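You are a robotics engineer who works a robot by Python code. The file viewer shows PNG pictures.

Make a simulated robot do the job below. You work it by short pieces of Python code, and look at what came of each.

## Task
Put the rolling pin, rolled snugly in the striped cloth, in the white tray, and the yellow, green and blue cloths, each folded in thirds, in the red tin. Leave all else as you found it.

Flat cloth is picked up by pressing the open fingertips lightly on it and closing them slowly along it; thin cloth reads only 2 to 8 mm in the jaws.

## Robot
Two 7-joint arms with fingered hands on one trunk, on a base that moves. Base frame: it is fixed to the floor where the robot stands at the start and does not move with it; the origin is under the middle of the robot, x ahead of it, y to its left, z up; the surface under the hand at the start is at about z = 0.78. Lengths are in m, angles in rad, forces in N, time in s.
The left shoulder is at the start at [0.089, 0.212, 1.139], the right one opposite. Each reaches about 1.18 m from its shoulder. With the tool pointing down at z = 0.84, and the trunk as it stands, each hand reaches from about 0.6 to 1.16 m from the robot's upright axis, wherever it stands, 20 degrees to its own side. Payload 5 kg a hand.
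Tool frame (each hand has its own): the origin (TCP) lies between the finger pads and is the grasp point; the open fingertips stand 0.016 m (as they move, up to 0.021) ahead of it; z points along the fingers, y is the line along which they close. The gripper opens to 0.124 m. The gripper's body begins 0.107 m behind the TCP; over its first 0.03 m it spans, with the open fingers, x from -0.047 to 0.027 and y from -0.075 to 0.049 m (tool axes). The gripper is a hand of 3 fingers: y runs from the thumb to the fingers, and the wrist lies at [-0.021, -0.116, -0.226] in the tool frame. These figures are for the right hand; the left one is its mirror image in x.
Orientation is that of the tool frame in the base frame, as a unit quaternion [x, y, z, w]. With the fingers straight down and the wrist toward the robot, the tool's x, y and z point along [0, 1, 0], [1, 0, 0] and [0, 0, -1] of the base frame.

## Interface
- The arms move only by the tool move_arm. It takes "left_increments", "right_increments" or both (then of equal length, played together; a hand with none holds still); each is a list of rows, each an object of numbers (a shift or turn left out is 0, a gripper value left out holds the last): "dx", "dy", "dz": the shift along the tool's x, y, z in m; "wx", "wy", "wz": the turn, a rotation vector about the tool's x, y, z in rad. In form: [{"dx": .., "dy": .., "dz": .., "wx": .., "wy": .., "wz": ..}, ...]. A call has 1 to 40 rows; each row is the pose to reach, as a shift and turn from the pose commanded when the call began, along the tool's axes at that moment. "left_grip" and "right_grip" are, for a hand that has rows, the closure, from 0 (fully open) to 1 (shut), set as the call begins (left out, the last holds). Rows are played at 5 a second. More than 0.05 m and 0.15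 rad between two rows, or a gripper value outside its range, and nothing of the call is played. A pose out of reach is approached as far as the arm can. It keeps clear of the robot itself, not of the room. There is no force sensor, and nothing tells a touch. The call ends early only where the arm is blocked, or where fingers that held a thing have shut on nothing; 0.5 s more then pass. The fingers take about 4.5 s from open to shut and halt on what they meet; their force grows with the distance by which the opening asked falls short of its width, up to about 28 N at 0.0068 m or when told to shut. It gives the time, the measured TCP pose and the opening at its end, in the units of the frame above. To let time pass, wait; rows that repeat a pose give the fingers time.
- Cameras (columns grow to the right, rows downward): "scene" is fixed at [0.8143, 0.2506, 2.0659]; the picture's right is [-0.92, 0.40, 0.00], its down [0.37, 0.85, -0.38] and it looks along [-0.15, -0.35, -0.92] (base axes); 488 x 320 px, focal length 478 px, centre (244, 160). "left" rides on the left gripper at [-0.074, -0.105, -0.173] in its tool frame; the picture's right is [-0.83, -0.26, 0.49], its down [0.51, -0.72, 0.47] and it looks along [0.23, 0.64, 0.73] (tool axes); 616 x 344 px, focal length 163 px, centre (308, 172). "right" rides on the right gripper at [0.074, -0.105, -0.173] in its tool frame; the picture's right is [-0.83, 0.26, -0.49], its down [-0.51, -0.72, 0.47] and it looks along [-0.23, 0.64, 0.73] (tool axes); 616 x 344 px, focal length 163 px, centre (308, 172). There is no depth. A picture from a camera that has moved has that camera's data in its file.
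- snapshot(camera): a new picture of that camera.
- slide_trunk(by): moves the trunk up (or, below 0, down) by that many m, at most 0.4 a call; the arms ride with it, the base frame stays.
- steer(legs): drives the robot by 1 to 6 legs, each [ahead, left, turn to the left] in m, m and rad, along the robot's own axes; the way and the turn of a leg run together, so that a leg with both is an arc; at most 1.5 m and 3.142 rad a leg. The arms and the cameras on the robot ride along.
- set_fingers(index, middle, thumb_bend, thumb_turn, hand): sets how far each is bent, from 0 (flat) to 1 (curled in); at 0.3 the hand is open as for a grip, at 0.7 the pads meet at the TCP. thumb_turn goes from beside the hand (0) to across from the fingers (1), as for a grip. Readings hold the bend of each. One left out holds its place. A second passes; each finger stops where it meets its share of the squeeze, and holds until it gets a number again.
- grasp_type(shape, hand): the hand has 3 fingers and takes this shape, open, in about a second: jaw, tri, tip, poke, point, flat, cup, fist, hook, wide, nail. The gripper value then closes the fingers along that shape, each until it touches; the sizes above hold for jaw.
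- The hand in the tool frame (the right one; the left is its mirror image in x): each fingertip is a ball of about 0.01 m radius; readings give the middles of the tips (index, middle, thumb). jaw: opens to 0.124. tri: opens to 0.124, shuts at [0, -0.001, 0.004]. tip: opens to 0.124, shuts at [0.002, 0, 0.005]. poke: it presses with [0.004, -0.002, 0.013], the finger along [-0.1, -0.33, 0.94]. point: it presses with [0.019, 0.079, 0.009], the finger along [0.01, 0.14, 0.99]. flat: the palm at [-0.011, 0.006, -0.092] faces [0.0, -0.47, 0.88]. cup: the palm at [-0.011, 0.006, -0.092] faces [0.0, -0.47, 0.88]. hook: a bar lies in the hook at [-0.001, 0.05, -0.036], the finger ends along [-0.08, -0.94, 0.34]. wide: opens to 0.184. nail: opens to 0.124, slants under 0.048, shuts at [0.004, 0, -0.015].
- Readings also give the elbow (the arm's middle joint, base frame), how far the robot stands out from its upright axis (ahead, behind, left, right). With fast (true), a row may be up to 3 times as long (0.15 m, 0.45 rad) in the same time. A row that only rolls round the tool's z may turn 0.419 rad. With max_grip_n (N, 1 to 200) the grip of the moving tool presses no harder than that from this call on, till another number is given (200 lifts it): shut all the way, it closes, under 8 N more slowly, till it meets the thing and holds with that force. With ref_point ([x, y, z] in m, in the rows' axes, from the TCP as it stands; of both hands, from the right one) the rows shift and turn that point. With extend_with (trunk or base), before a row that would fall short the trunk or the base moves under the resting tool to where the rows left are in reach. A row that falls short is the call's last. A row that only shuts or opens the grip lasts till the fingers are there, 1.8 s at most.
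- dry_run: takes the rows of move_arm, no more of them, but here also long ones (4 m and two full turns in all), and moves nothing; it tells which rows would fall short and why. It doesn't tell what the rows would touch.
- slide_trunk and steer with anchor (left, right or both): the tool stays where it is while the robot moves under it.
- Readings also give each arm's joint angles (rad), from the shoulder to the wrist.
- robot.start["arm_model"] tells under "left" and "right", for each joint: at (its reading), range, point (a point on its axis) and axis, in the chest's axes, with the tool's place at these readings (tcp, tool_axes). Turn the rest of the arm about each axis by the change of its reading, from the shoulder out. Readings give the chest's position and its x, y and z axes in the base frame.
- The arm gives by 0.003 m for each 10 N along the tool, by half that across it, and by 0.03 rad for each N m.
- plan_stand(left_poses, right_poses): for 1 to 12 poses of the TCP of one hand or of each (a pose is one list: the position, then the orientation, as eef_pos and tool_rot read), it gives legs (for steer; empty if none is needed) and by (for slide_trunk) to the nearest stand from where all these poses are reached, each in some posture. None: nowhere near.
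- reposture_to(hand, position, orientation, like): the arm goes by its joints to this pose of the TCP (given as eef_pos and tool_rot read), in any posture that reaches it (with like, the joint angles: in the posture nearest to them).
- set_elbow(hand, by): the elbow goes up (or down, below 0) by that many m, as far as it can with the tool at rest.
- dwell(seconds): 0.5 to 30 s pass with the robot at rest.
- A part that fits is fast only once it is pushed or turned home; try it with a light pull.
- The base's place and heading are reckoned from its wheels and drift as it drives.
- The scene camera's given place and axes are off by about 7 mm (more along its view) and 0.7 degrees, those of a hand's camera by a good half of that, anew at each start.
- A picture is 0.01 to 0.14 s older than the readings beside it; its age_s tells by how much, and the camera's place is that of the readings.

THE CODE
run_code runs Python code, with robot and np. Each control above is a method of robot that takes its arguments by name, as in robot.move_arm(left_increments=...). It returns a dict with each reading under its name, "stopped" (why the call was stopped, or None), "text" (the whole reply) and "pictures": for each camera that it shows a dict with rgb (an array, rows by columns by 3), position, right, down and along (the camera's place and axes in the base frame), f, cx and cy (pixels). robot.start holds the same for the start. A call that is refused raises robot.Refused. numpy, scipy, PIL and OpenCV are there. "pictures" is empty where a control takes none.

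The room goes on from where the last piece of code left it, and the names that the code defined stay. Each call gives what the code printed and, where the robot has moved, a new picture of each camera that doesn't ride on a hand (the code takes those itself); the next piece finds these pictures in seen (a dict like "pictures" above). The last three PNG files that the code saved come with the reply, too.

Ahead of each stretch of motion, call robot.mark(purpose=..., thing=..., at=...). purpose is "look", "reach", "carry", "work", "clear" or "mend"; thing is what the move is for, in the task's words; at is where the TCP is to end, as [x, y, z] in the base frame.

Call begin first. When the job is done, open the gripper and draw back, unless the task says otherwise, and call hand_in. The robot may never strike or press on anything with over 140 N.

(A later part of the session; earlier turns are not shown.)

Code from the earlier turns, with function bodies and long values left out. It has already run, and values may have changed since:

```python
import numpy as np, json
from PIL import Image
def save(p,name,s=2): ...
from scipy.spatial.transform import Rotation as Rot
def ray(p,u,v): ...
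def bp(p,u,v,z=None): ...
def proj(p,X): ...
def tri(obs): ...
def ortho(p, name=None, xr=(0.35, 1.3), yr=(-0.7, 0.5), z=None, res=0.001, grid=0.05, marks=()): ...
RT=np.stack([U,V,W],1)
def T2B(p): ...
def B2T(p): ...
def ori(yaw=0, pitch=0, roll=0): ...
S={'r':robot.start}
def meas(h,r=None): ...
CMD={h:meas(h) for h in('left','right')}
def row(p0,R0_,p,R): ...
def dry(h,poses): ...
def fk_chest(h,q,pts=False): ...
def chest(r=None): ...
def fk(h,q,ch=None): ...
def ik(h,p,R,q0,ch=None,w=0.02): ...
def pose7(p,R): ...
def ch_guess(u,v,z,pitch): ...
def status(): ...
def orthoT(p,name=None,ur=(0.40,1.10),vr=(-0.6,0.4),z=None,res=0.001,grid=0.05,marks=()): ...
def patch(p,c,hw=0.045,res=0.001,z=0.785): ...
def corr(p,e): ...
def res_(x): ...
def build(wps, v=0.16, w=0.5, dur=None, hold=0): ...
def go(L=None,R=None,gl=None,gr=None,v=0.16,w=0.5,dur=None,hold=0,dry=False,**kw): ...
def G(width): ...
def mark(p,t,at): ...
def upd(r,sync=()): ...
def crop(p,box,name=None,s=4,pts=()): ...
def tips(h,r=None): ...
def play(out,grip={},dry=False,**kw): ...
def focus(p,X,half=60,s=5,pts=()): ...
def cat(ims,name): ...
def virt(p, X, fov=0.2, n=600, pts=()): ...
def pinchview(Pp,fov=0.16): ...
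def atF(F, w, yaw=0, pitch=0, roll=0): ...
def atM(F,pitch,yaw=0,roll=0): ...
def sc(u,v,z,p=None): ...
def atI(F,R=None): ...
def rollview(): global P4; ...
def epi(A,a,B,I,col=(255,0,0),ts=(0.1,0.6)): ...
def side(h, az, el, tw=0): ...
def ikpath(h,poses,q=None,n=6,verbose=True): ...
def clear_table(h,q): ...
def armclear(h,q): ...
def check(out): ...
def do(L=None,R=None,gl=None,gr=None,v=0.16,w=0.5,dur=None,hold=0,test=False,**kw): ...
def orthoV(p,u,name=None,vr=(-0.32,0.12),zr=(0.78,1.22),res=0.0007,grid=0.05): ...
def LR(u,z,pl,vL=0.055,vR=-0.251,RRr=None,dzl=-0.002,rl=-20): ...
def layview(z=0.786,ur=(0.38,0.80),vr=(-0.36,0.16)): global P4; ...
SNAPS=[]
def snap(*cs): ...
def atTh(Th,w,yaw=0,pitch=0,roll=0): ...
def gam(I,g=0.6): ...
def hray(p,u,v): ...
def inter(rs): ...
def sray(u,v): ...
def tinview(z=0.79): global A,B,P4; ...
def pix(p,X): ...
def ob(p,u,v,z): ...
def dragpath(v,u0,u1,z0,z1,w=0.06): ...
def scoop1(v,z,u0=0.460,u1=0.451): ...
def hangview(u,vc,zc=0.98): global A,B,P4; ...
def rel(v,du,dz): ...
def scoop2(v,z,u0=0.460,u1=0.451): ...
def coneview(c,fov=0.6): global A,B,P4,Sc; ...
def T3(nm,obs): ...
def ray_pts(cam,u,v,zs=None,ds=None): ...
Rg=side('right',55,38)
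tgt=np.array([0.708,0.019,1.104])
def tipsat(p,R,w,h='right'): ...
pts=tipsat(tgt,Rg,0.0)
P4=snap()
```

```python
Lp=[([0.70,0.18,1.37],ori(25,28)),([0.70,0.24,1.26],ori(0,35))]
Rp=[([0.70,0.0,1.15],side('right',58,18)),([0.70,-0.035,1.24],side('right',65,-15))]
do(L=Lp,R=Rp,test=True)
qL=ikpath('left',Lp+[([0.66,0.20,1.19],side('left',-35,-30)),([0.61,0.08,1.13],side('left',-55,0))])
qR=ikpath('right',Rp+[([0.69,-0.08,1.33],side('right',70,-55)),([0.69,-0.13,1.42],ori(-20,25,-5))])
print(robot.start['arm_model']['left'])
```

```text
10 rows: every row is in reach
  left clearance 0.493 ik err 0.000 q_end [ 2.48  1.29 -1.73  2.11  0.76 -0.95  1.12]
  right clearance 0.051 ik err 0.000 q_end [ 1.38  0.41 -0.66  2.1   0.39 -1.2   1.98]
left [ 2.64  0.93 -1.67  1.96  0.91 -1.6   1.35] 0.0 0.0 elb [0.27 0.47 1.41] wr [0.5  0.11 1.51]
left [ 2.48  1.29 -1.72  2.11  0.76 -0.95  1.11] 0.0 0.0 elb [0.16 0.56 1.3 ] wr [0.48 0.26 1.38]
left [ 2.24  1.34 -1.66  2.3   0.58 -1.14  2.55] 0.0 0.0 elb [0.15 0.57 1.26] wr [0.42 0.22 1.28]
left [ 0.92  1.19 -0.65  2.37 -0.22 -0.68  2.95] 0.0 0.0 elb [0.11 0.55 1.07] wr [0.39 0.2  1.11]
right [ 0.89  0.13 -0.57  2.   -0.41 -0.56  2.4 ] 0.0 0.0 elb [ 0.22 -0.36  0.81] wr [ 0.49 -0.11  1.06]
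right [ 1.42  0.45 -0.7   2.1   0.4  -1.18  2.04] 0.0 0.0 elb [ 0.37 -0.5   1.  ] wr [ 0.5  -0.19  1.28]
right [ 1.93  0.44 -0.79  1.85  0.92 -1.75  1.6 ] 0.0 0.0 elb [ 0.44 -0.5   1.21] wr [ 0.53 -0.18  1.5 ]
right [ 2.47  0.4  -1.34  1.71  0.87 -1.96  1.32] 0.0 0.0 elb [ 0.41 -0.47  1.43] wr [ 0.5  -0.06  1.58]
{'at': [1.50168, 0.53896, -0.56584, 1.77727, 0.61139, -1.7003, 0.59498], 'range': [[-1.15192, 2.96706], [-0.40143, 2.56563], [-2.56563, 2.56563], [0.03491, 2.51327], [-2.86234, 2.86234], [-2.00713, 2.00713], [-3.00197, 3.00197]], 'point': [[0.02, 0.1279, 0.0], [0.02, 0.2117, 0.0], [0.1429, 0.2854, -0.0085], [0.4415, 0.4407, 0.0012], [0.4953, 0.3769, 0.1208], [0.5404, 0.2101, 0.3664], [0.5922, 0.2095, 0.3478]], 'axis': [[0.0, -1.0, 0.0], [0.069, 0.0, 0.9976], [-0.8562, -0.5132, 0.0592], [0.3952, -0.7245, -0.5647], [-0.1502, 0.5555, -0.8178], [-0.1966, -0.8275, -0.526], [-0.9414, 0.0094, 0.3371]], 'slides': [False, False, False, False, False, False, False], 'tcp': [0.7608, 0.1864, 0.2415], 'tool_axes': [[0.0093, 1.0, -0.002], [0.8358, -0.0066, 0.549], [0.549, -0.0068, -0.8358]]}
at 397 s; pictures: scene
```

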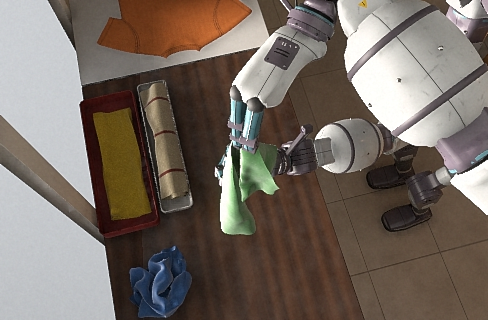

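```python
mark('work','green cloth',Rp[-1][0])
do(L=Lp,R=Rp,dur=[1.1,1.2]);status()
coneview([0.70,0.10,1.16],0.6)
```

```text
12 rows: every row is in reach
  left clearance 0.494 ik err 0.000 q_end [ 2.5   1.29 -1.75  2.11  0.76 -0.95  1.12]
  right clearance 0.050 ik err 0.000 q_end [ 1.39  0.42 -0.67  2.1   0.39 -1.2   2.  ]
left T [0.7026 0.2404 1.2571] err(T) [ 2.6  0.4 -2.9] rot err [ 0.003 -0.004 -0.005] w 0.0 q [2.447, 1.292, -1.695, 2.103, 0.757, -0.953, 1.114] elbow [0.16  0.56  1.295]
right T [ 0.7001 -0.0342  1.2393] err(T) [ 0.1  0.8 -0.7] rot err [-0.004 -0.001  0.001] w 0.0 q [1.464, 0.496, -0.766, 2.103, 0.401, -1.161, 2.103] elbow [ 0.371 -0.522  1.017]
t 399.4
cams [0.519 0.171 1.339] [ 0.542 -0.125  1.354]
at 400 s; pictures: scene, c1.png, c2.png
```

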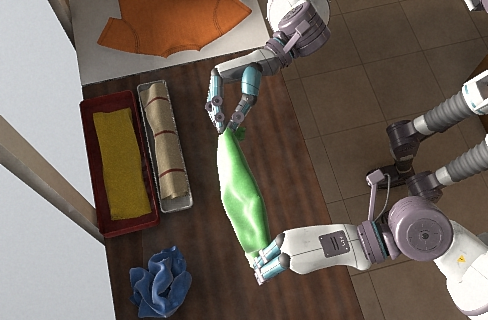

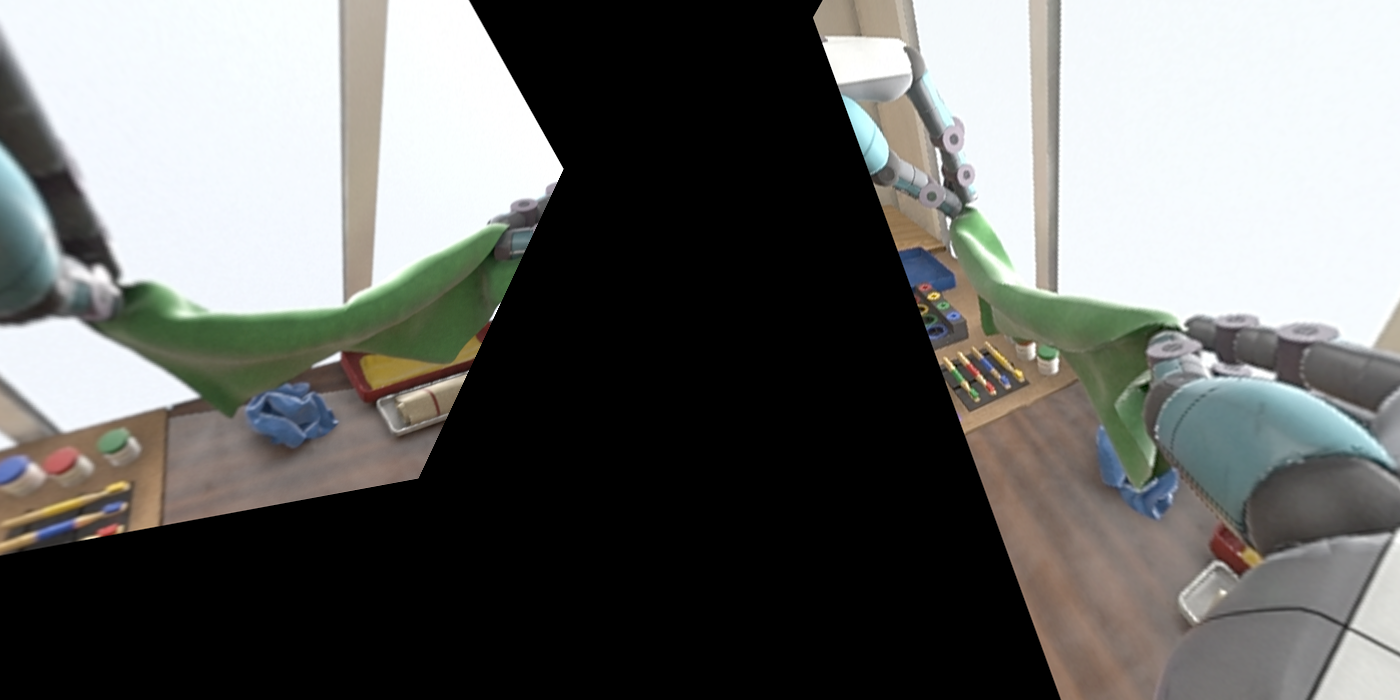

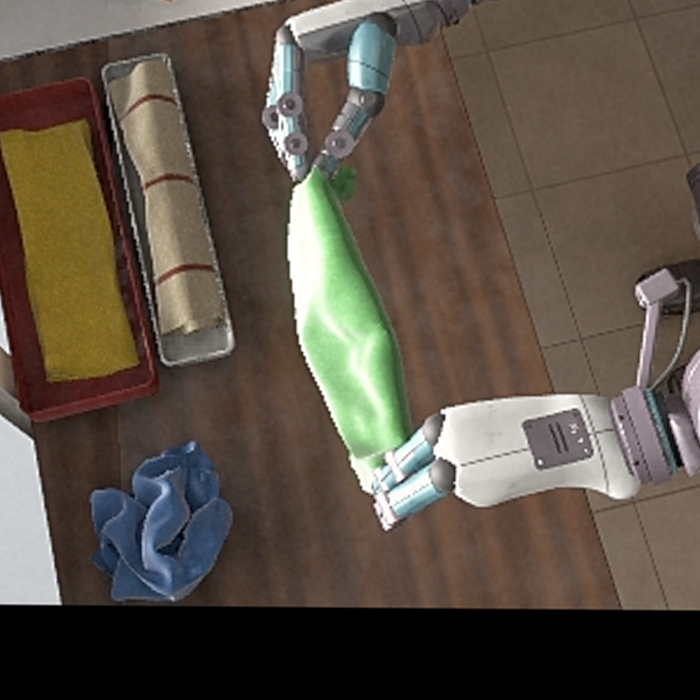

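```python
c=T2B([0.70,0.0,1.17])
A=virt(P4['left'],c,0.3,n=700);B=virt(P4['right'],c,0.3,n=700);Sc=virt(P4['scene'],c,0.3,n=700)
cat([gam(A,0.7),gam(B,0.7)],'c1.png');gam(Sc,0.7).save('c2.png')
cat([Image.fromarray(P4[h]['rgb']).resize((1232,688),Image.BICUBIC) for h in ('left',)],'o1.png')
```

```text
at 400 s; pictures: c1.png, c2.png, o1.png
```

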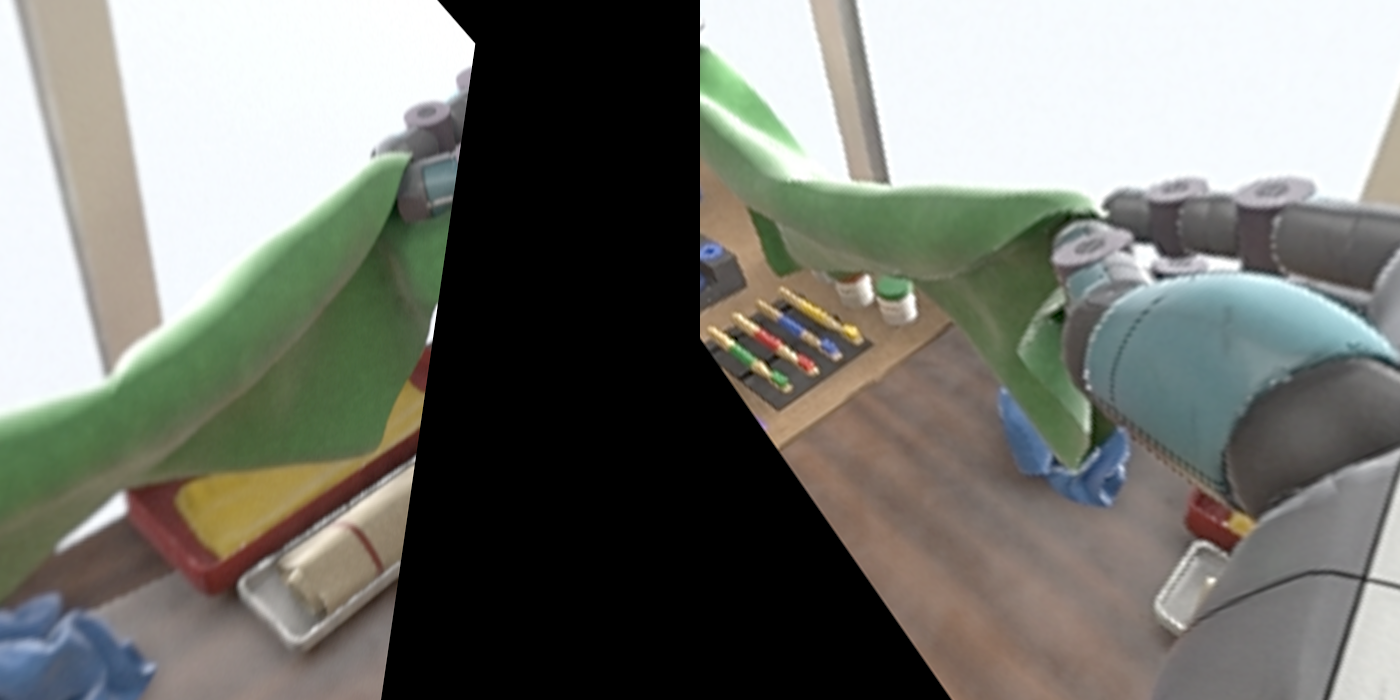

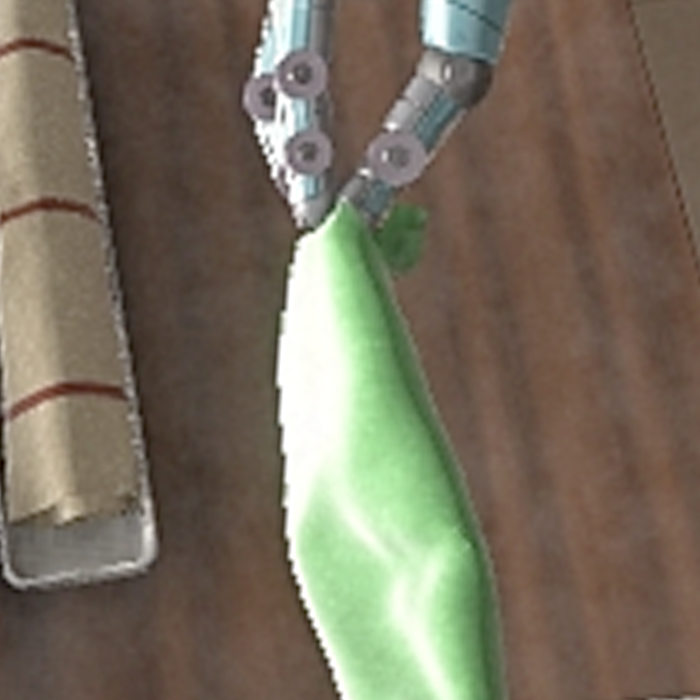

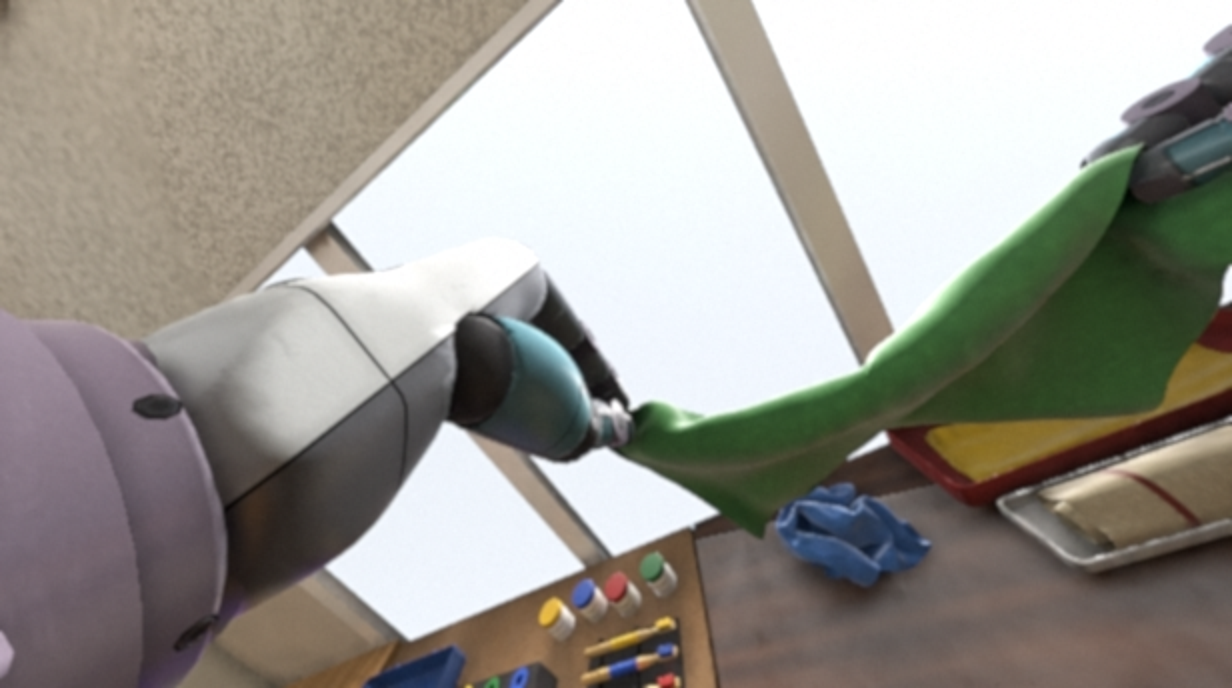

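```python
c=T2B([0.70,0.10,1.16])
A=virt(P4['left'],c,0.6,n=700);B=virt(P4['right'],c,0.6,n=700);Sc=virt(P4['scene'],c,0.6,n=700)
T3('leftflap',[(A.cam,235,415),(B.cam,287,334)])
T3('rightflap',[(A.cam,455,362),(B.cam,445,485)])
T3('curl',[(B.cam,418,410),(Sc.cam,345,192)])
T3('curl2',[(B.cam,445,470),(Sc.cam,345,192)])
cat([gam(orthoV(P4[h],0.71,vr=(-0.15,0.35),zr=(1.0,1.35),res=0.0007),0.7) for h in('left','right')],'c2.png')
```

```text
leftflap [0.692 0.204 1.126] [0.002 0.002]
rightflap [ 0.699 -0.02   1.106] [0.0024 0.0024]
curl [ 0.669 -0.021  1.203] [0.0063 0.0063]
curl2 [ 0.669 -0.04   1.17 ] [0.001 0.001]
at 400 s; pictures: c2.png
```

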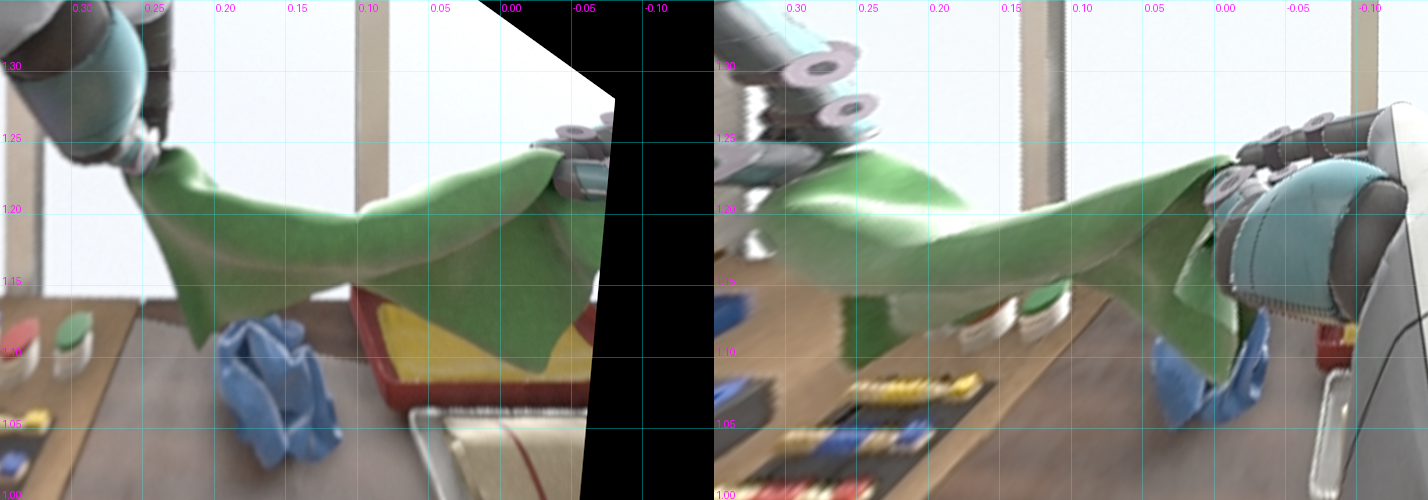

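```python
print([(i,round(t,1)) for i,(t,_) in enumerate(SNAPS)][-12:])
Pp=[s for t,s in SNAPS if abs(t-389.0)<0.2][-1]
c=T2B([0.68,0.09,1.32])
A0=virt(Pp['left'],c,0.3,n=700);B0=virt(Pp['right'],c,0.3,n=700);S0=virt(Pp['scene'],c,0.3,n=700)
cat([gam(A0,0.8),gam(B0,0.7)],'c1.png');gam(S0,1.0).save('c2.png')
c=T2B([0.70,0.2,1.18])
A=virt(P4['left'],c,0.22,n=700);B=virt(P4['right'],c,0.22,n=700)
cat([gam(A,0.7),gam(B,0.7)],'o1.png')
```

```text
[(47, 362.6), (48, 365.9), (49, 368.6), (50, 372.2), (51, 376.9), (52, 378.4), (53, 383.0), (54, 389.0), (55, 389.0), (56, 391.8), (57, 395.8), (58, 399.4)]
at 400 s; pictures: c1.png, c2.png, o1.png
```

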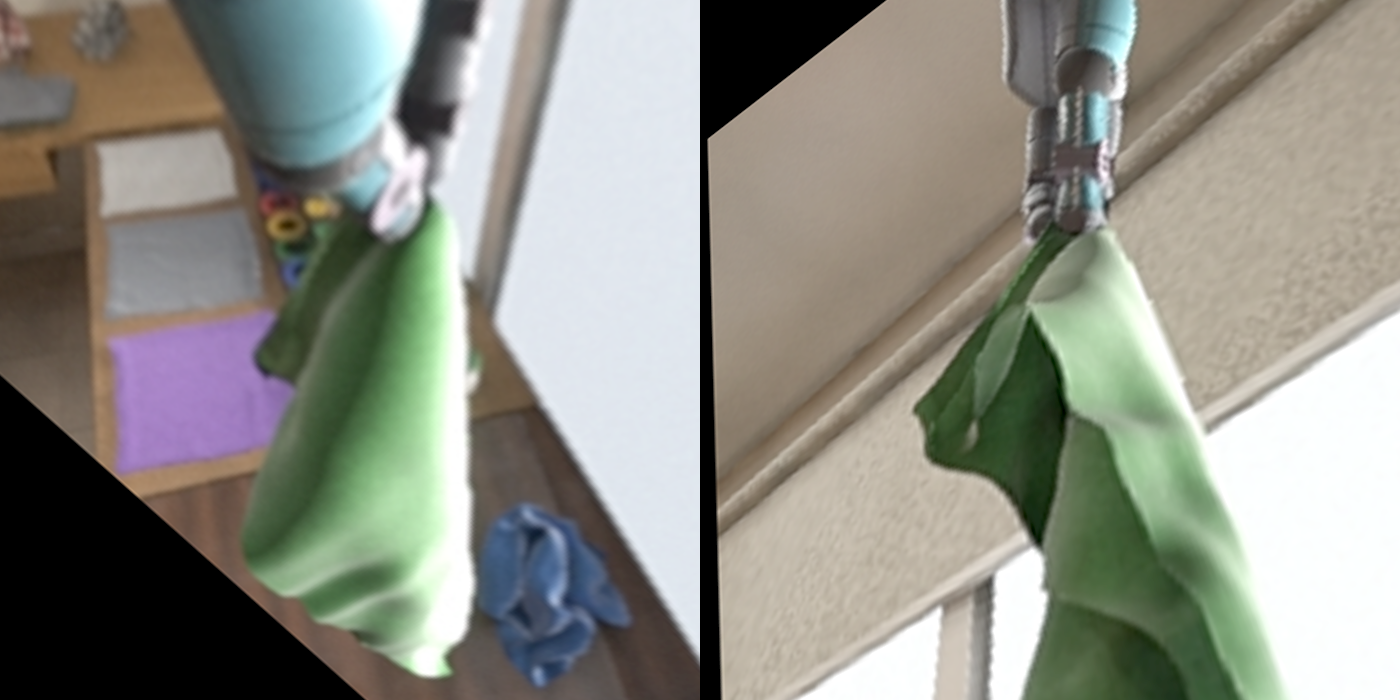

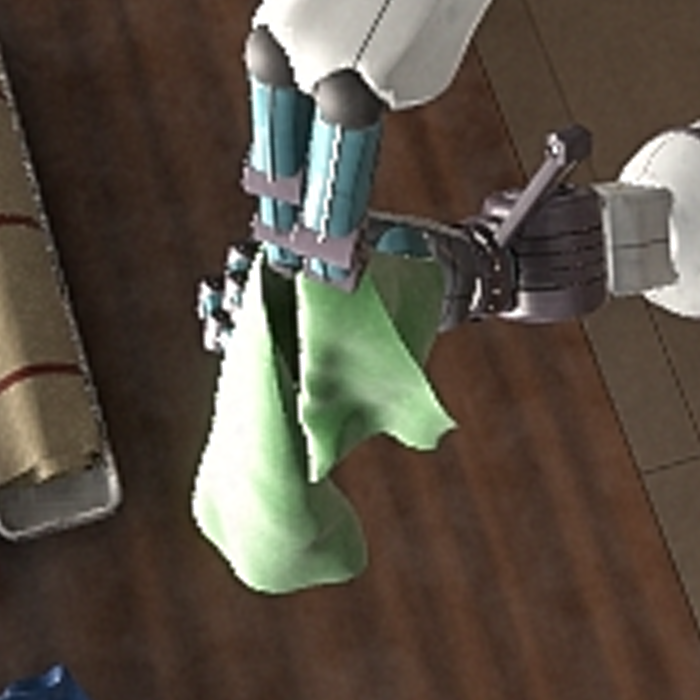

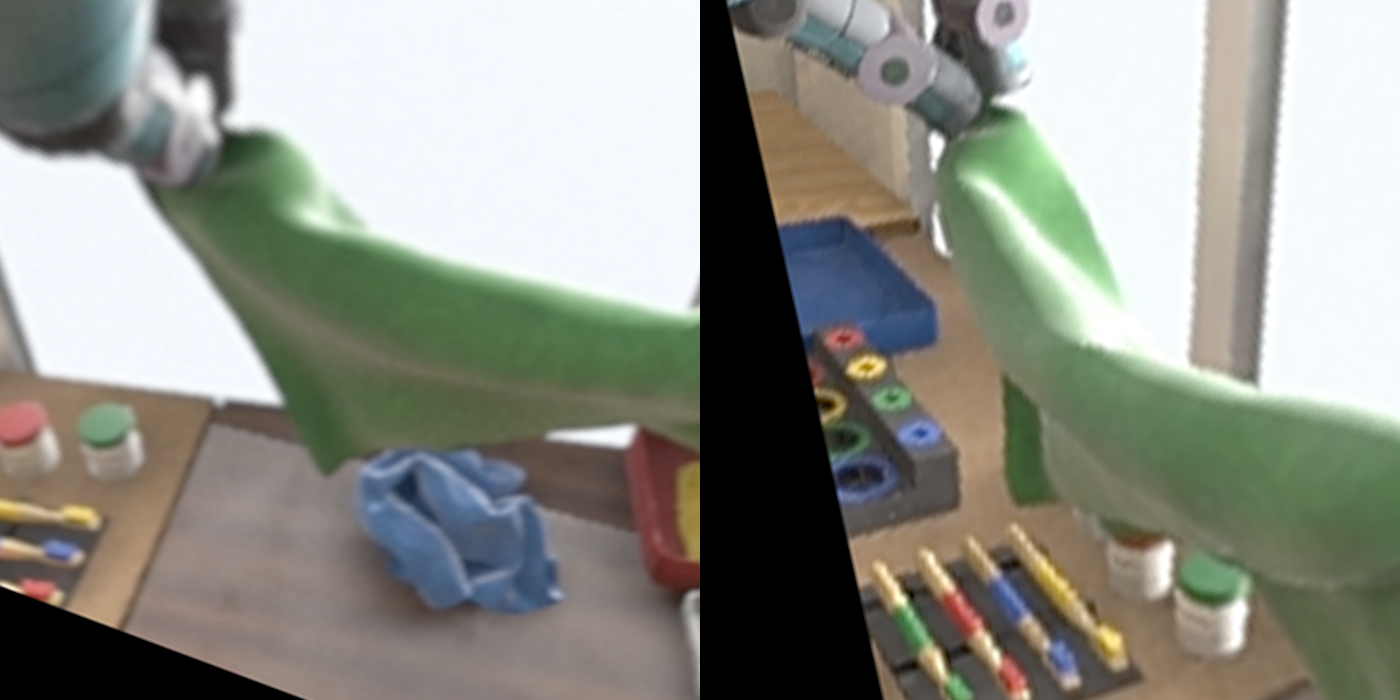

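```python
Lp=[([0.69,0.255,1.265],ori(-3,38)),([0.64,0.22,1.23],ori(-15,50,15)),([0.60,0.12,1.16],side('left',-45,-20))]
Rp=[([0.70,-0.045,1.26],side('right',66,-24)),([0.695,-0.08,1.33],side('right',70,-55)),([0.69,-0.12,1.42],ori(-20,25,-5))]
for x in (side('left',-45,-20),ori(-15,50,15),ori(-15,50,-15)):
    print(np.round(RT.T@x,2))
qL=ikpath('left',Lp)
do(L=Lp,R=Rp,test=True)
```

```text
[[-0.24  0.71  0.66]
 [ 0.24  0.71 -0.66]
 [-0.94  0.   -0.34]]
[[ 0.06  0.62  0.78]
 [ 0.98 -0.17  0.06]
 [ 0.17  0.77 -0.62]]
[[ 0.44  0.62  0.65]
 [ 0.88 -0.17 -0.44]
 [-0.17  0.77 -0.62]]
left [ 2.45  1.36 -1.69  2.13  0.75 -0.85  1.06] 0.0 0.0 elb [0.13 0.57 1.28] wr [0.46 0.29 1.37]
left [ 2.33  1.44 -1.73  2.36  0.2  -0.88  1.3 ] 0.0 0.0 elb [0.1  0.58 1.26] wr [0.39 0.25 1.28]
left [ 2.09  1.38 -1.66  2.46  0.27 -0.99  2.79] 0.003 0.01 elb [0.13 0.57 1.24] wr [0.37 0.2  1.22]
23 rows: every row is in reach
  left clearance 0.374 ik err 0.003 q_end [ 2.08  1.38 -1.65  2.46  0.27 -0.99  2.79]
  right clearance 0.201 ik err 0.000 q_end [ 2.48  0.38 -1.35  1.7   0.87 -1.96  1.34]
at 400 s; pictures: scene
```

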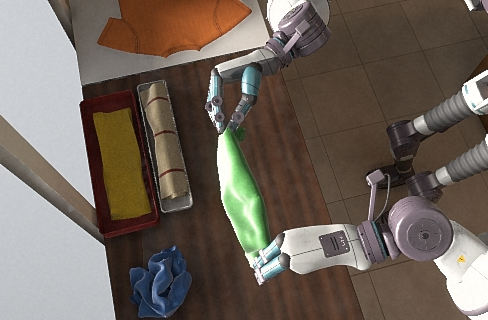

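```python
Lp=[([0.70,0.245,1.26],ori(-1,36)),([0.695,0.262,1.265],ori(-5,39,-5)),([0.66,0.22,1.23],ori(-15,52,-30)),([0.64,0.14,1.17],side('left',-45,-20))]
Rp=[([0.70,-0.038,1.245],side('right',65,-17)),([0.705,-0.05,1.27],side('right',65,-26)),([0.715,-0.075,1.34],side('right',60,-50)),([0.73,-0.10,1.42],ori(-5,36,-12))]
print(np.round(RT.T@Rp[2][1],2),np.round(RT.T@Rp[3][1],2))
qR=ikpath('right',Rp);qL=ikpath('left',Lp)
do(L=Lp,R=Rp,dur=[0.7,0.6,1.2,1.4],test=True)
```

```text
[[ 0.38  0.87  0.32]
 [ 0.66 -0.5   0.56]
 [ 0.64  0.   -0.77]] [[ 0.21  0.81  0.55]
 [ 0.96 -0.07 -0.26]
 [-0.17  0.59 -0.79]]
right [ 1.49  0.5  -0.77  2.1   0.44 -1.19  2.08] 0.0 0.0 elb [ 0.38 -0.52  1.03] wr [ 0.5  -0.19  1.29]
right [ 1.63  0.51 -0.78  2.05  0.6  -1.33  1.98] 0.0 0.0 elb [ 0.4  -0.53  1.08] wr [ 0.51 -0.19  1.35]
right [ 1.97  0.43 -0.86  1.83  0.83 -1.74  1.79] 0.0 0.0 elb [ 0.44 -0.49  1.22] wr [ 0.53 -0.16  1.5 ]
right [ 2.35  0.38 -1.28  1.75  0.58 -1.81  1.11] 0.0 0.0 elb [ 0.43 -0.46  1.38] wr [ 0.51 -0.05  1.53]
left [ 2.45  1.31 -1.69  2.11  0.75 -0.92  1.1 ] 0.0 0.0 elb [0.15 0.56 1.29] wr [0.47 0.27 1.37]
left [ 2.44  1.4  -1.7   2.08  0.85 -0.69  0.99] 0.0 0.0 elb [0.12 0.57 1.28] wr [0.47 0.32 1.37]
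left [ 1.42  1.46 -0.86  1.98  2.81 -0.18 -0.94] 0.0 0.0 elb [0.08 0.58 1.21] wr [0.48 0.4  1.25]
left [ 2.71  1.28 -2.52  2.33  2.81  0.84  0.23] 0.014 0.23 elb [0.15 0.56 1.31] wr [0.4  0.23 1.16]
34 rows: every row is in reach
  left clearance 0.309 ik err 0.014 q_end [ 2.71  1.28 -2.52  2.33  2.81  0.84  0.23]
  right clearance 0.178 ik err 0.000 q_end [ 2.35  0.38 -1.28  1.75  0.59 -1.8   1.12]
at 400 s; pictures: scene
```

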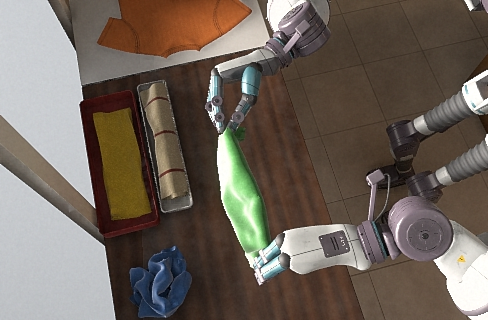

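```python
def slerp(Ra,Rb,t): return Ra@Rot.from_rotvec(Rot.from_matrix(Ra.T@Rb).as_rotvec()*t).as_matrix()
RLf=side('left',-45,-20);RRf=ori(-5,34,-10);RL0=CMD['left'][1];RR0=CMD['right'][1]
Lp=[([0.70,0.245,1.26],slerp(RL0,RLf,0.02)),([0.695,0.26,1.265],slerp(RL0,RLf,0.12)),([0.665,0.215,1.225],slerp(RL0,RLf,0.55)),([0.64,0.14,1.17],RLf)]
Rp=[([0.70,-0.038,1.245],slerp(RR0,RRf,0.03)),([0.705,-0.05,1.27],slerp(RR0,RRf,0.15)),([0.715,-0.075,1.345],slerp(RR0,RRf,0.58)),([0.73,-0.10,1.42],RRf)]
qR=ikpath('right',Rp);qL=ikpath('left',Lp)
do(L=Lp,R=Rp,dur=[0.7,0.6,1.2,1.3],test=True)
```

```text
right [ 1.49  0.5  -0.77  2.1   0.42 -1.19  2.08] 0.0 0.0 elb [ 0.38 -0.53  1.03] wr [ 0.5  -0.19  1.29]
right [ 1.62  0.52 -0.81  2.08  0.5  -1.31  1.96] 0.0 0.0 elb [ 0.4  -0.53  1.08] wr [ 0.5  -0.19  1.34]
right [ 2.01  0.47 -0.99  1.93  0.61 -1.65  1.54] 0.0 0.0 elb [ 0.44 -0.51  1.24] wr [ 0.5  -0.13  1.47]
right [ 2.31  0.38 -1.21  1.74  0.59 -1.81  1.08] 0.0 0.0 elb [ 0.44 -0.46  1.36] wr [ 0.51 -0.06  1.54]
left [ 2.45  1.3  -1.69  2.1   0.77 -0.94  1.12] 0.0 0.0 elb [0.15 0.56 1.29] wr [0.48 0.27 1.38]
left [ 2.44  1.35 -1.68  2.09  0.81 -0.91  1.19] 0.0 0.0 elb [0.14 0.57 1.29] wr [0.47 0.29 1.38]
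left [ 2.32  1.41 -1.66  2.23  0.67 -0.87  1.87] 0.0 0.0 elb [0.11 0.58 1.26] wr [0.44 0.28 1.32]
left [ 2.11  1.36 -1.66  2.37  0.31 -0.93  2.75] 0.0 0.0 elb [0.14 0.57 1.24] wr [0.4  0.21 1.23]
19 rows: every row is in reach
  left clearance 0.378 ik err 0.000 q_end [ 2.11  1.36 -1.66  2.37  0.31 -0.93  2.75]
  right clearance 0.178 ik err 0.000 q_end [ 2.31  0.38 -1.21  1.74  0.59 -1.81  1.08]
at 400 s; pictures: scene
```

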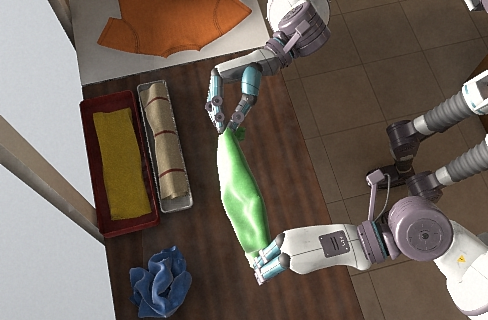

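```python
mark('work','green cloth',Rp[-1][0])
do(L=Lp,R=Rp,dur=[0.8,0.6,1.2,1.3],gl=G(0.046),hold=3);status()
coneview([0.73,-0.09,1.22],0.6)
```

```text
23 rows: every row is in reach
  left clearance 0.378 ik err 0.000 q_end [ 2.11  1.36 -1.66  2.37  0.31 -0.93  2.75]
  right clearance 0.178 ik err 0.000 q_end [ 2.31  0.38 -1.21  1.74  0.59 -1.81  1.08]
left T [0.6425 0.1406 1.1683] err(T) [ 2.5  0.6 -1.7] rot err [ 0.002  0.004 -0.005] w 0.0452 q [2.089, 1.356, -1.641, 2.361, 0.319, -0.922, 2.745] elbow [0.142 0.569 1.239]
right T [ 0.7305 -0.0997  1.4194] err(T) [ 0.5  0.3 -0.6] rot err [0.005 0.002 0.001] w 0.0 q [2.307, 0.379, -1.216, 1.744, 0.597, -1.805, 1.087] elbow [ 0.436 -0.461  1.365]
t 404.6
cams [0.472 0.165 1.294] [0.564 0.015 1.494]
at 405 s; pictures: scene, c1.png, c2.png
```

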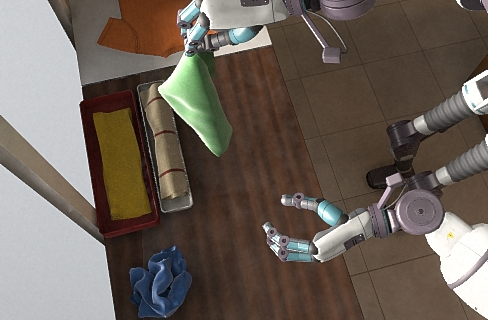

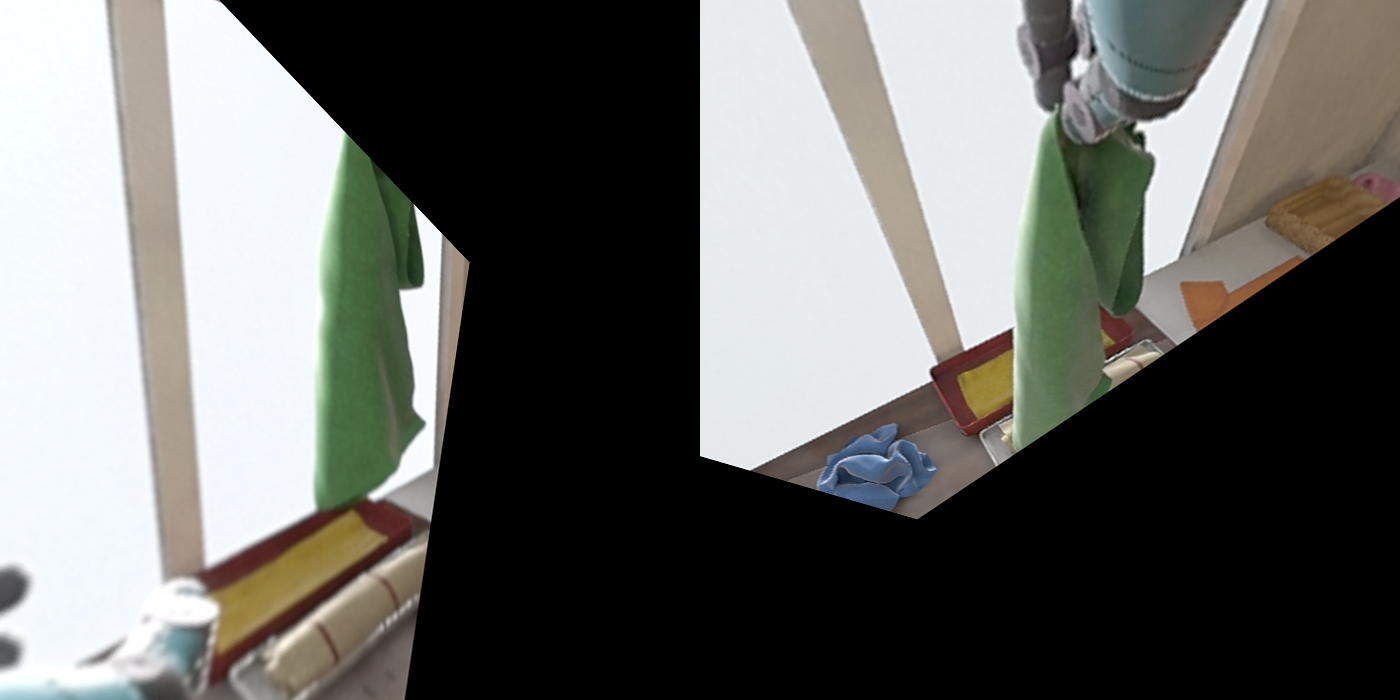

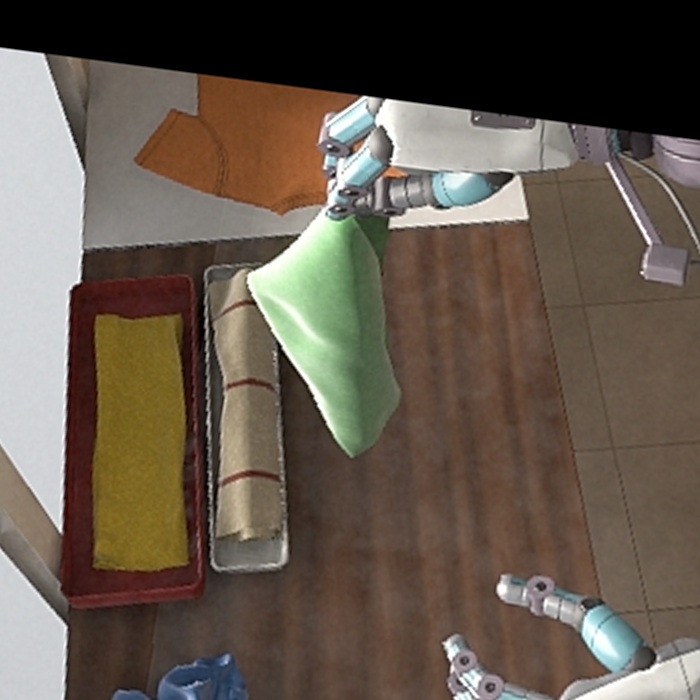

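```python
c=T2B([0.73,-0.11,1.34])
B1=virt(P4['right'],c,0.25,n=700);c=T2B([0.73,-0.09,1.15]);A1=virt(P4['left'],c,0.3,n=700);S1=virt(P4['scene'],T2B([0.73,-0.09,1.22]),0.35,n=700)
cat([gam(A1,0.6),gam(B1,0.6)],'c1.png');gam(S1,1.0).save('c2.png')
Image.fromarray(P4['right']['rgb']).resize((1232,688),Image.BICUBIC).save('o1.png')
T3('low',[(A.cam,325,505),(Sc.cam,353,455)])
T3('c1',[(A.cam,424,425),(Sc.cam,398,395)])
T3('c1b',[(A.cam,424,425),(Sc.cam,250,280)])
T3('c1c',[(A.cam,424,425),(B.cam,410,385)])
```

```text
low [ 0.729 -0.053  1.088] [0.0041 0.0041]
c1 [ 0.674 -0.09   1.16 ] [0.0204 0.0204]
c1b [ 0.808 -0.281  1.07 ] [0.0203 0.0203]
c1c [ 0.7   -0.15   1.145] [0.0058 0.0058]
at 405 s; pictures: c1.png, c2.png, o1.png
```

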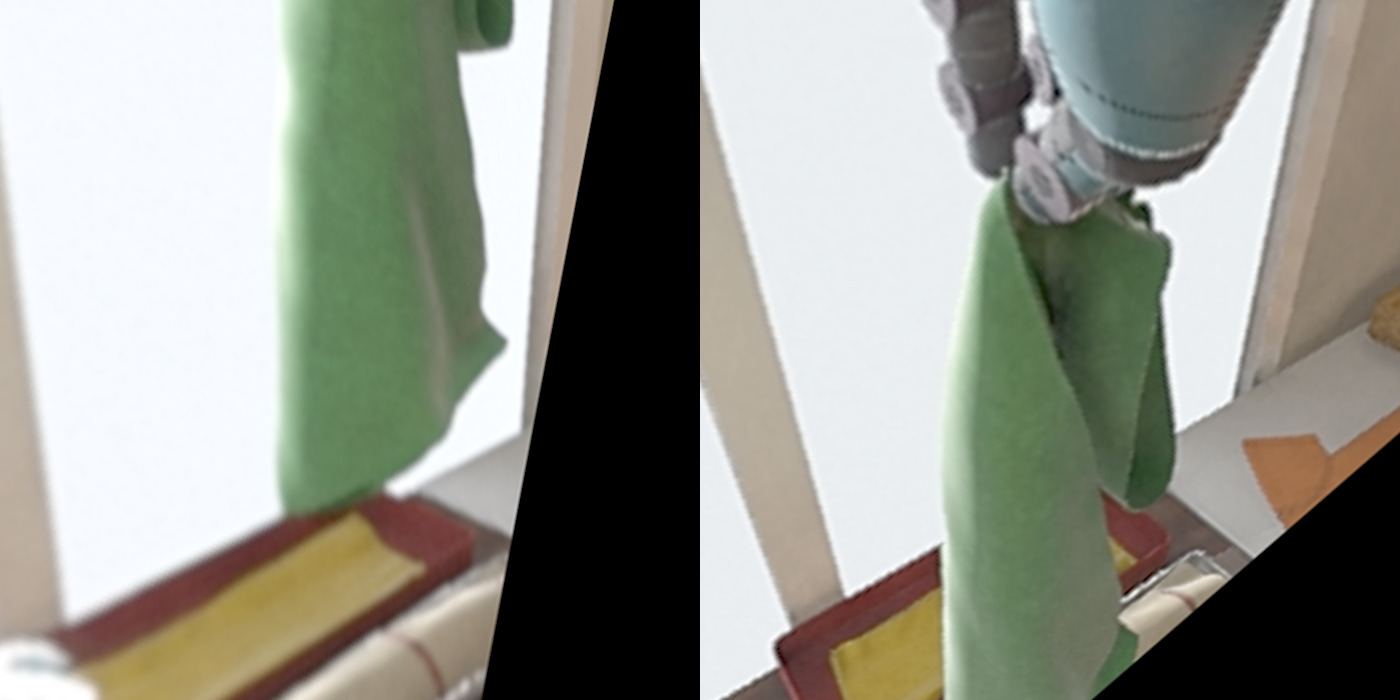

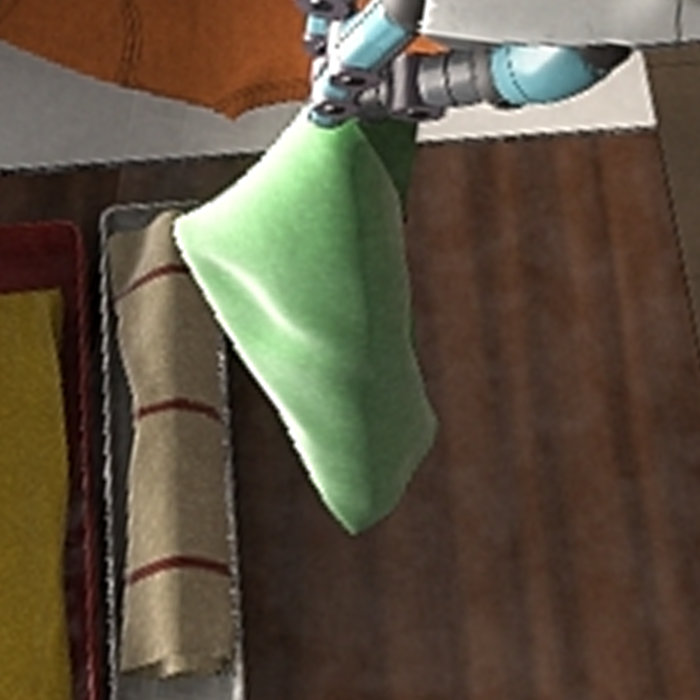

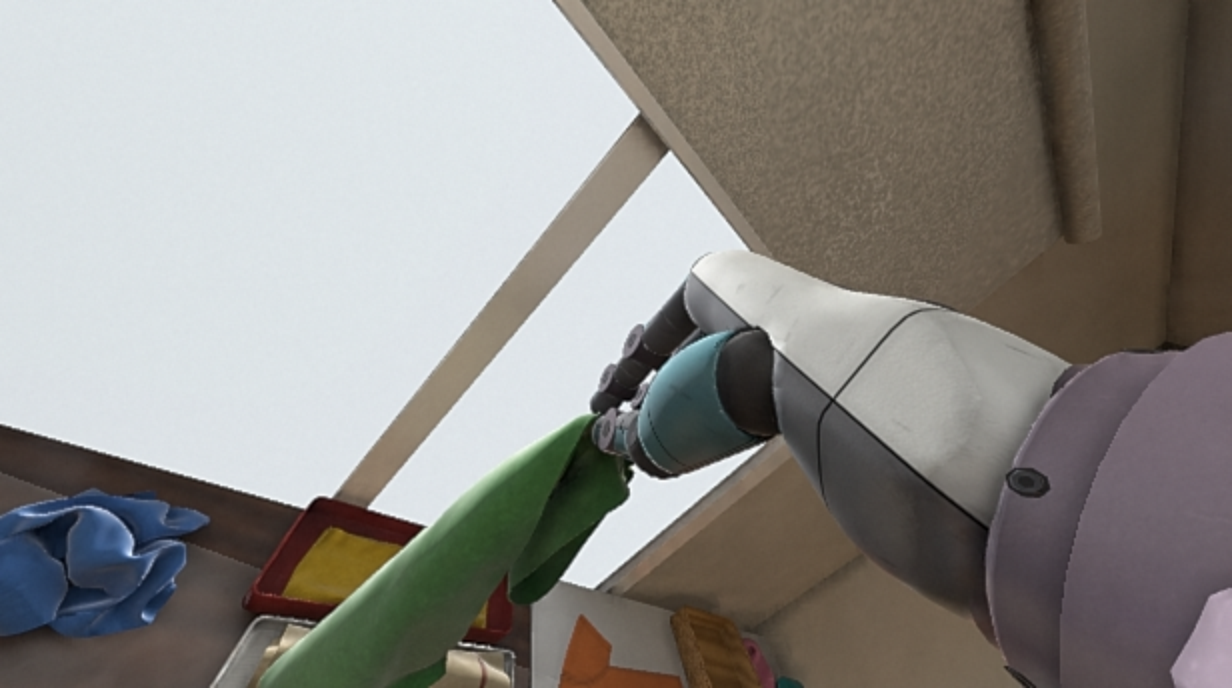

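```python
def enh(I,lo=1,hi=99,box=None):
    a=np.array(I).astype(float);g=a[...,1];m=(a[...,1]>a[...,0]*1.05)&(a[...,1]>a[...,2]*1.05)
    l,h=np.percentile(g[m],[lo,hi]);l*=0.7
    J=Image.fromarray(np.clip((a-l*0.6)/(h*1.1-l*0.6)*255,0,255).astype(np.uint8));J.cam=getattr(I,'cam',None);return J
def avgsnap(n=6,cs=('scene','left','right')):
    L=[snap(*cs) for _ in range(n)]
    for _ in range(n-1): SNAPS.pop()
    o={c:dict(L[0][c]) for c in cs}
    for c in cs: o[c]['rgb']=np.mean([l[c]['rgb'].astype(float) for l in L],0).round().astype(np.uint8)
    return o
P4=avgsnap(4)
c=T2B([0.71,-0.10,1.15]);A2=virt(P4['left'],c,0.2,n=700);B2=virt(P4['right'],c,0.2,n=700);S2=virt(P4['scene'],c,0.2,n=700)
cat([enh(A2),enh(B2)],'c1.png');S2.save('c2.png')
T3('near corner',[(A1.cam,445,430),(S1.cam,437,425)])
T3('far tip',[(A1.cam,505,340),(B1.cam,437,635)])
T3('low',[(A1.cam,288,510),(S1.cam,353,533)])
T3('bulge',[(A1.cam,282,20),(S1.cam,178,225)]);print(S['r']['clock'])
```

```text
near corner [ 0.681 -0.093  1.127] [0.0024 0.0024]
far tip [ 0.705 -0.156  1.145] [0.0065 0.0065]
low [ 0.731 -0.051  1.086] [0.0023 0.0023]
bulge [ 0.811 -0.129  1.281] [0.0025 0.0025]
404.6
at 408 s; pictures: c1.png, c2.png
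```

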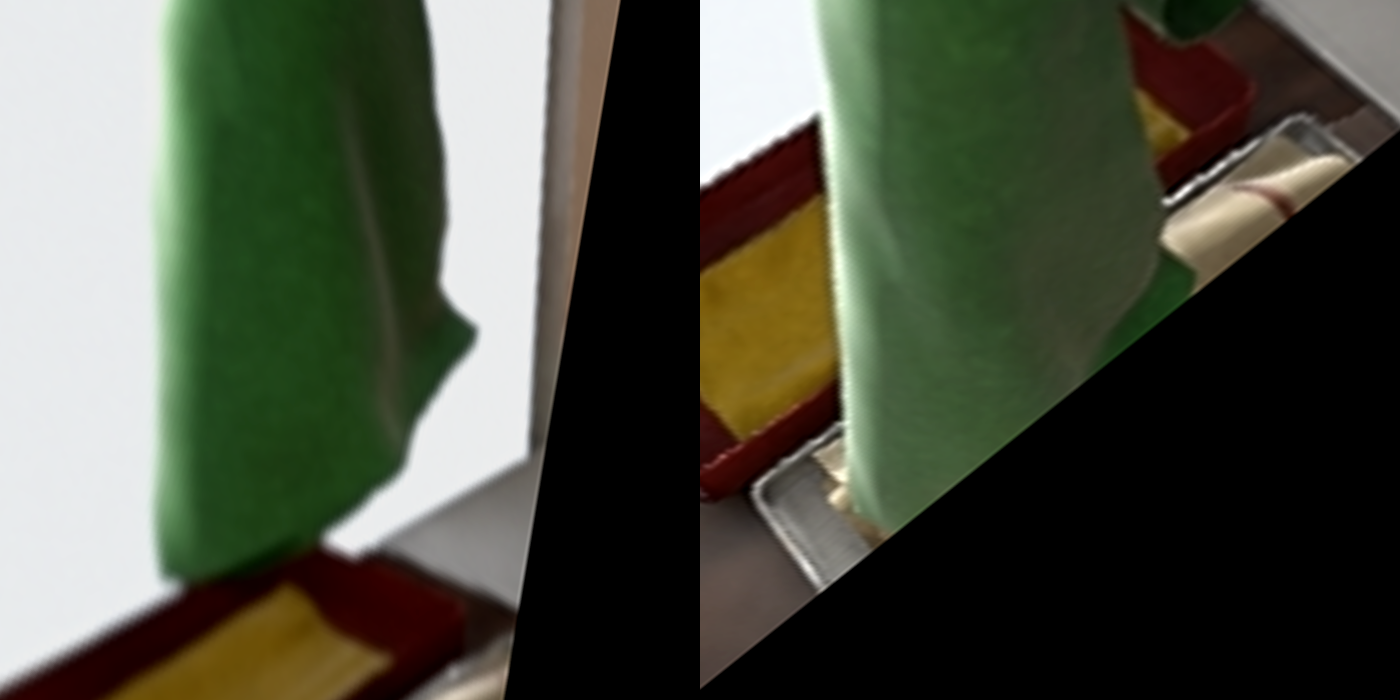

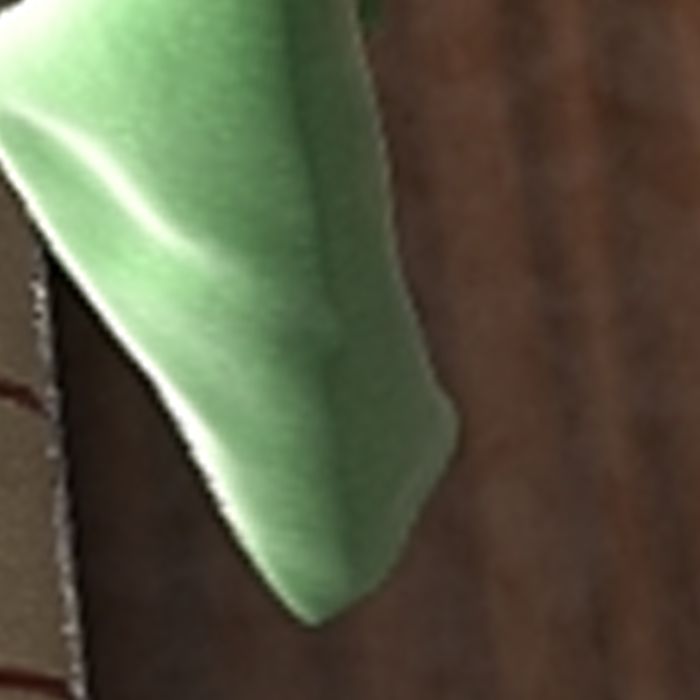

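```python
def yaz(R):
    # azimuth of the closing axis after drooping tool z to straight down
    M=RT.T@R;z=M[:,2];ax=np.cross(z,[0,0,-1.]);an=np.arccos(-z[2]);y=Rot.from_rotvec(ax/np.linalg.norm(ax)*an).apply(M[:,1]);return np.degrees(np.arctan2(y[1],y[0]))
print(yaz(CMD['right'][1]))
Rp=[([0.74,-0.10,1.42],side('right',5,-45,-150)),([0.75,-0.10,1.43],side('right',25,-35,-190)),([0.76,-0.10,1.44],side('right',45,-28,-230))]
print([round(yaz(R)) for p,R in Rp])
q=ikpath('right',Rp)
Lp=[([0.65,0.10,1.16],side('left',-47,-15)),([0.66,0.06,1.15],side('left',-50,-10))]
q=ikpath('left',Lp)
```

```text
-8.064360772863678
[65, 125, -175]
right [ 2.23  0.62 -1.11  1.73  1.25 -1.02 -0.17] 0.0 0.0 elb [ 0.39 -0.57  1.32] wr [ 0.56 -0.23  1.55]
right [ 2.18  0.51 -0.96  1.42  1.84 -1.28 -1.51] 0.0 0.0 elb [ 0.42 -0.52  1.31] wr [ 0.65 -0.27  1.59]
right [ 2.27  0.39 -0.97  1.18  1.88 -1.69 -2.47] 0.0 0.0 elb [ 0.44 -0.47  1.35] wr [ 0.69 -0.25  1.64]
left [ 2.02  1.28 -1.64  2.36  0.14 -0.93  2.9 ] 0.0 0.0 elb [0.18 0.56 1.23] wr [0.41 0.18 1.2 ]
left [ 1.76  1.2  -1.42  2.32  0.   -0.91  2.95] 0.0 0.0 elb [0.2  0.54 1.18] wr [0.43 0.16 1.17]
at 408 s; pictures: none, as the robot has not moved
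```

```python
Rp=[([0.74,-0.095,1.42],side('right',5,-45,-150)),([0.75,-0.085,1.425],side('right',25,-35,-190)),([0.76,-0.08,1.43],side('right',42,-30,-225))]
RLf=side('left',-55,-18,0);RL0=CMD['left'][1]
for tw in (-15,15):
    print(tw);q=ikpath('left',[([0.655,0.10,1.16],side('left',-55,-18,tw))])
```

```text
-15
left [ 2.11  1.29 -1.63  2.29  0.57 -0.81  2.75] 0.0 0.0 elb [0.17 0.56 1.24] wr [0.44 0.21 1.24]
15
left [ 1.99  1.33 -1.65  2.27 -0.05 -0.62  2.77] 0.0 0.0 elb [0.15 0.57 1.23] wr [0.44 0.23 1.18]
at 408 s; pictures: none, as the robot has not moved
```

```python
RLf=side('left',-57,-18,0)
Lp=[([0.645,0.13,1.167],slerp(RL0,RLf,0.25)),([0.65,0.115,1.163],slerp(RL0,RLf,0.62)),([0.66,0.10,1.16],RLf)]
mark('reach','green cloth',Lp[-1][0])
def do2(L=None,R=None,**k):
    # as do, but safe for turns near 180 degrees: play in two halves of one call
    return do(L=L,R=R,**k)
print([np.round(np.degrees(Rot.from_matrix(CMD['right'][1].T@R).magnitude())) for p,R in Rp])
do(L=Lp,R=Rp,dur=[1.3,1.1,1.1],test=True)
```

```text
[np.float64(69.0), np.float64(124.0), np.float64(169.0)]
26 rows: every row is in reach
  left clearance 0.359 ik err 0.000 q_end [ 2.06  1.32 -1.65  2.27  0.3  -0.66  2.71]
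  right clearance 0.452 ik err 0.000 q_end [ 2.25  0.36 -0.96  1.18  1.87 -1.66 -2.33]
at 408 s; pictures: scene
```

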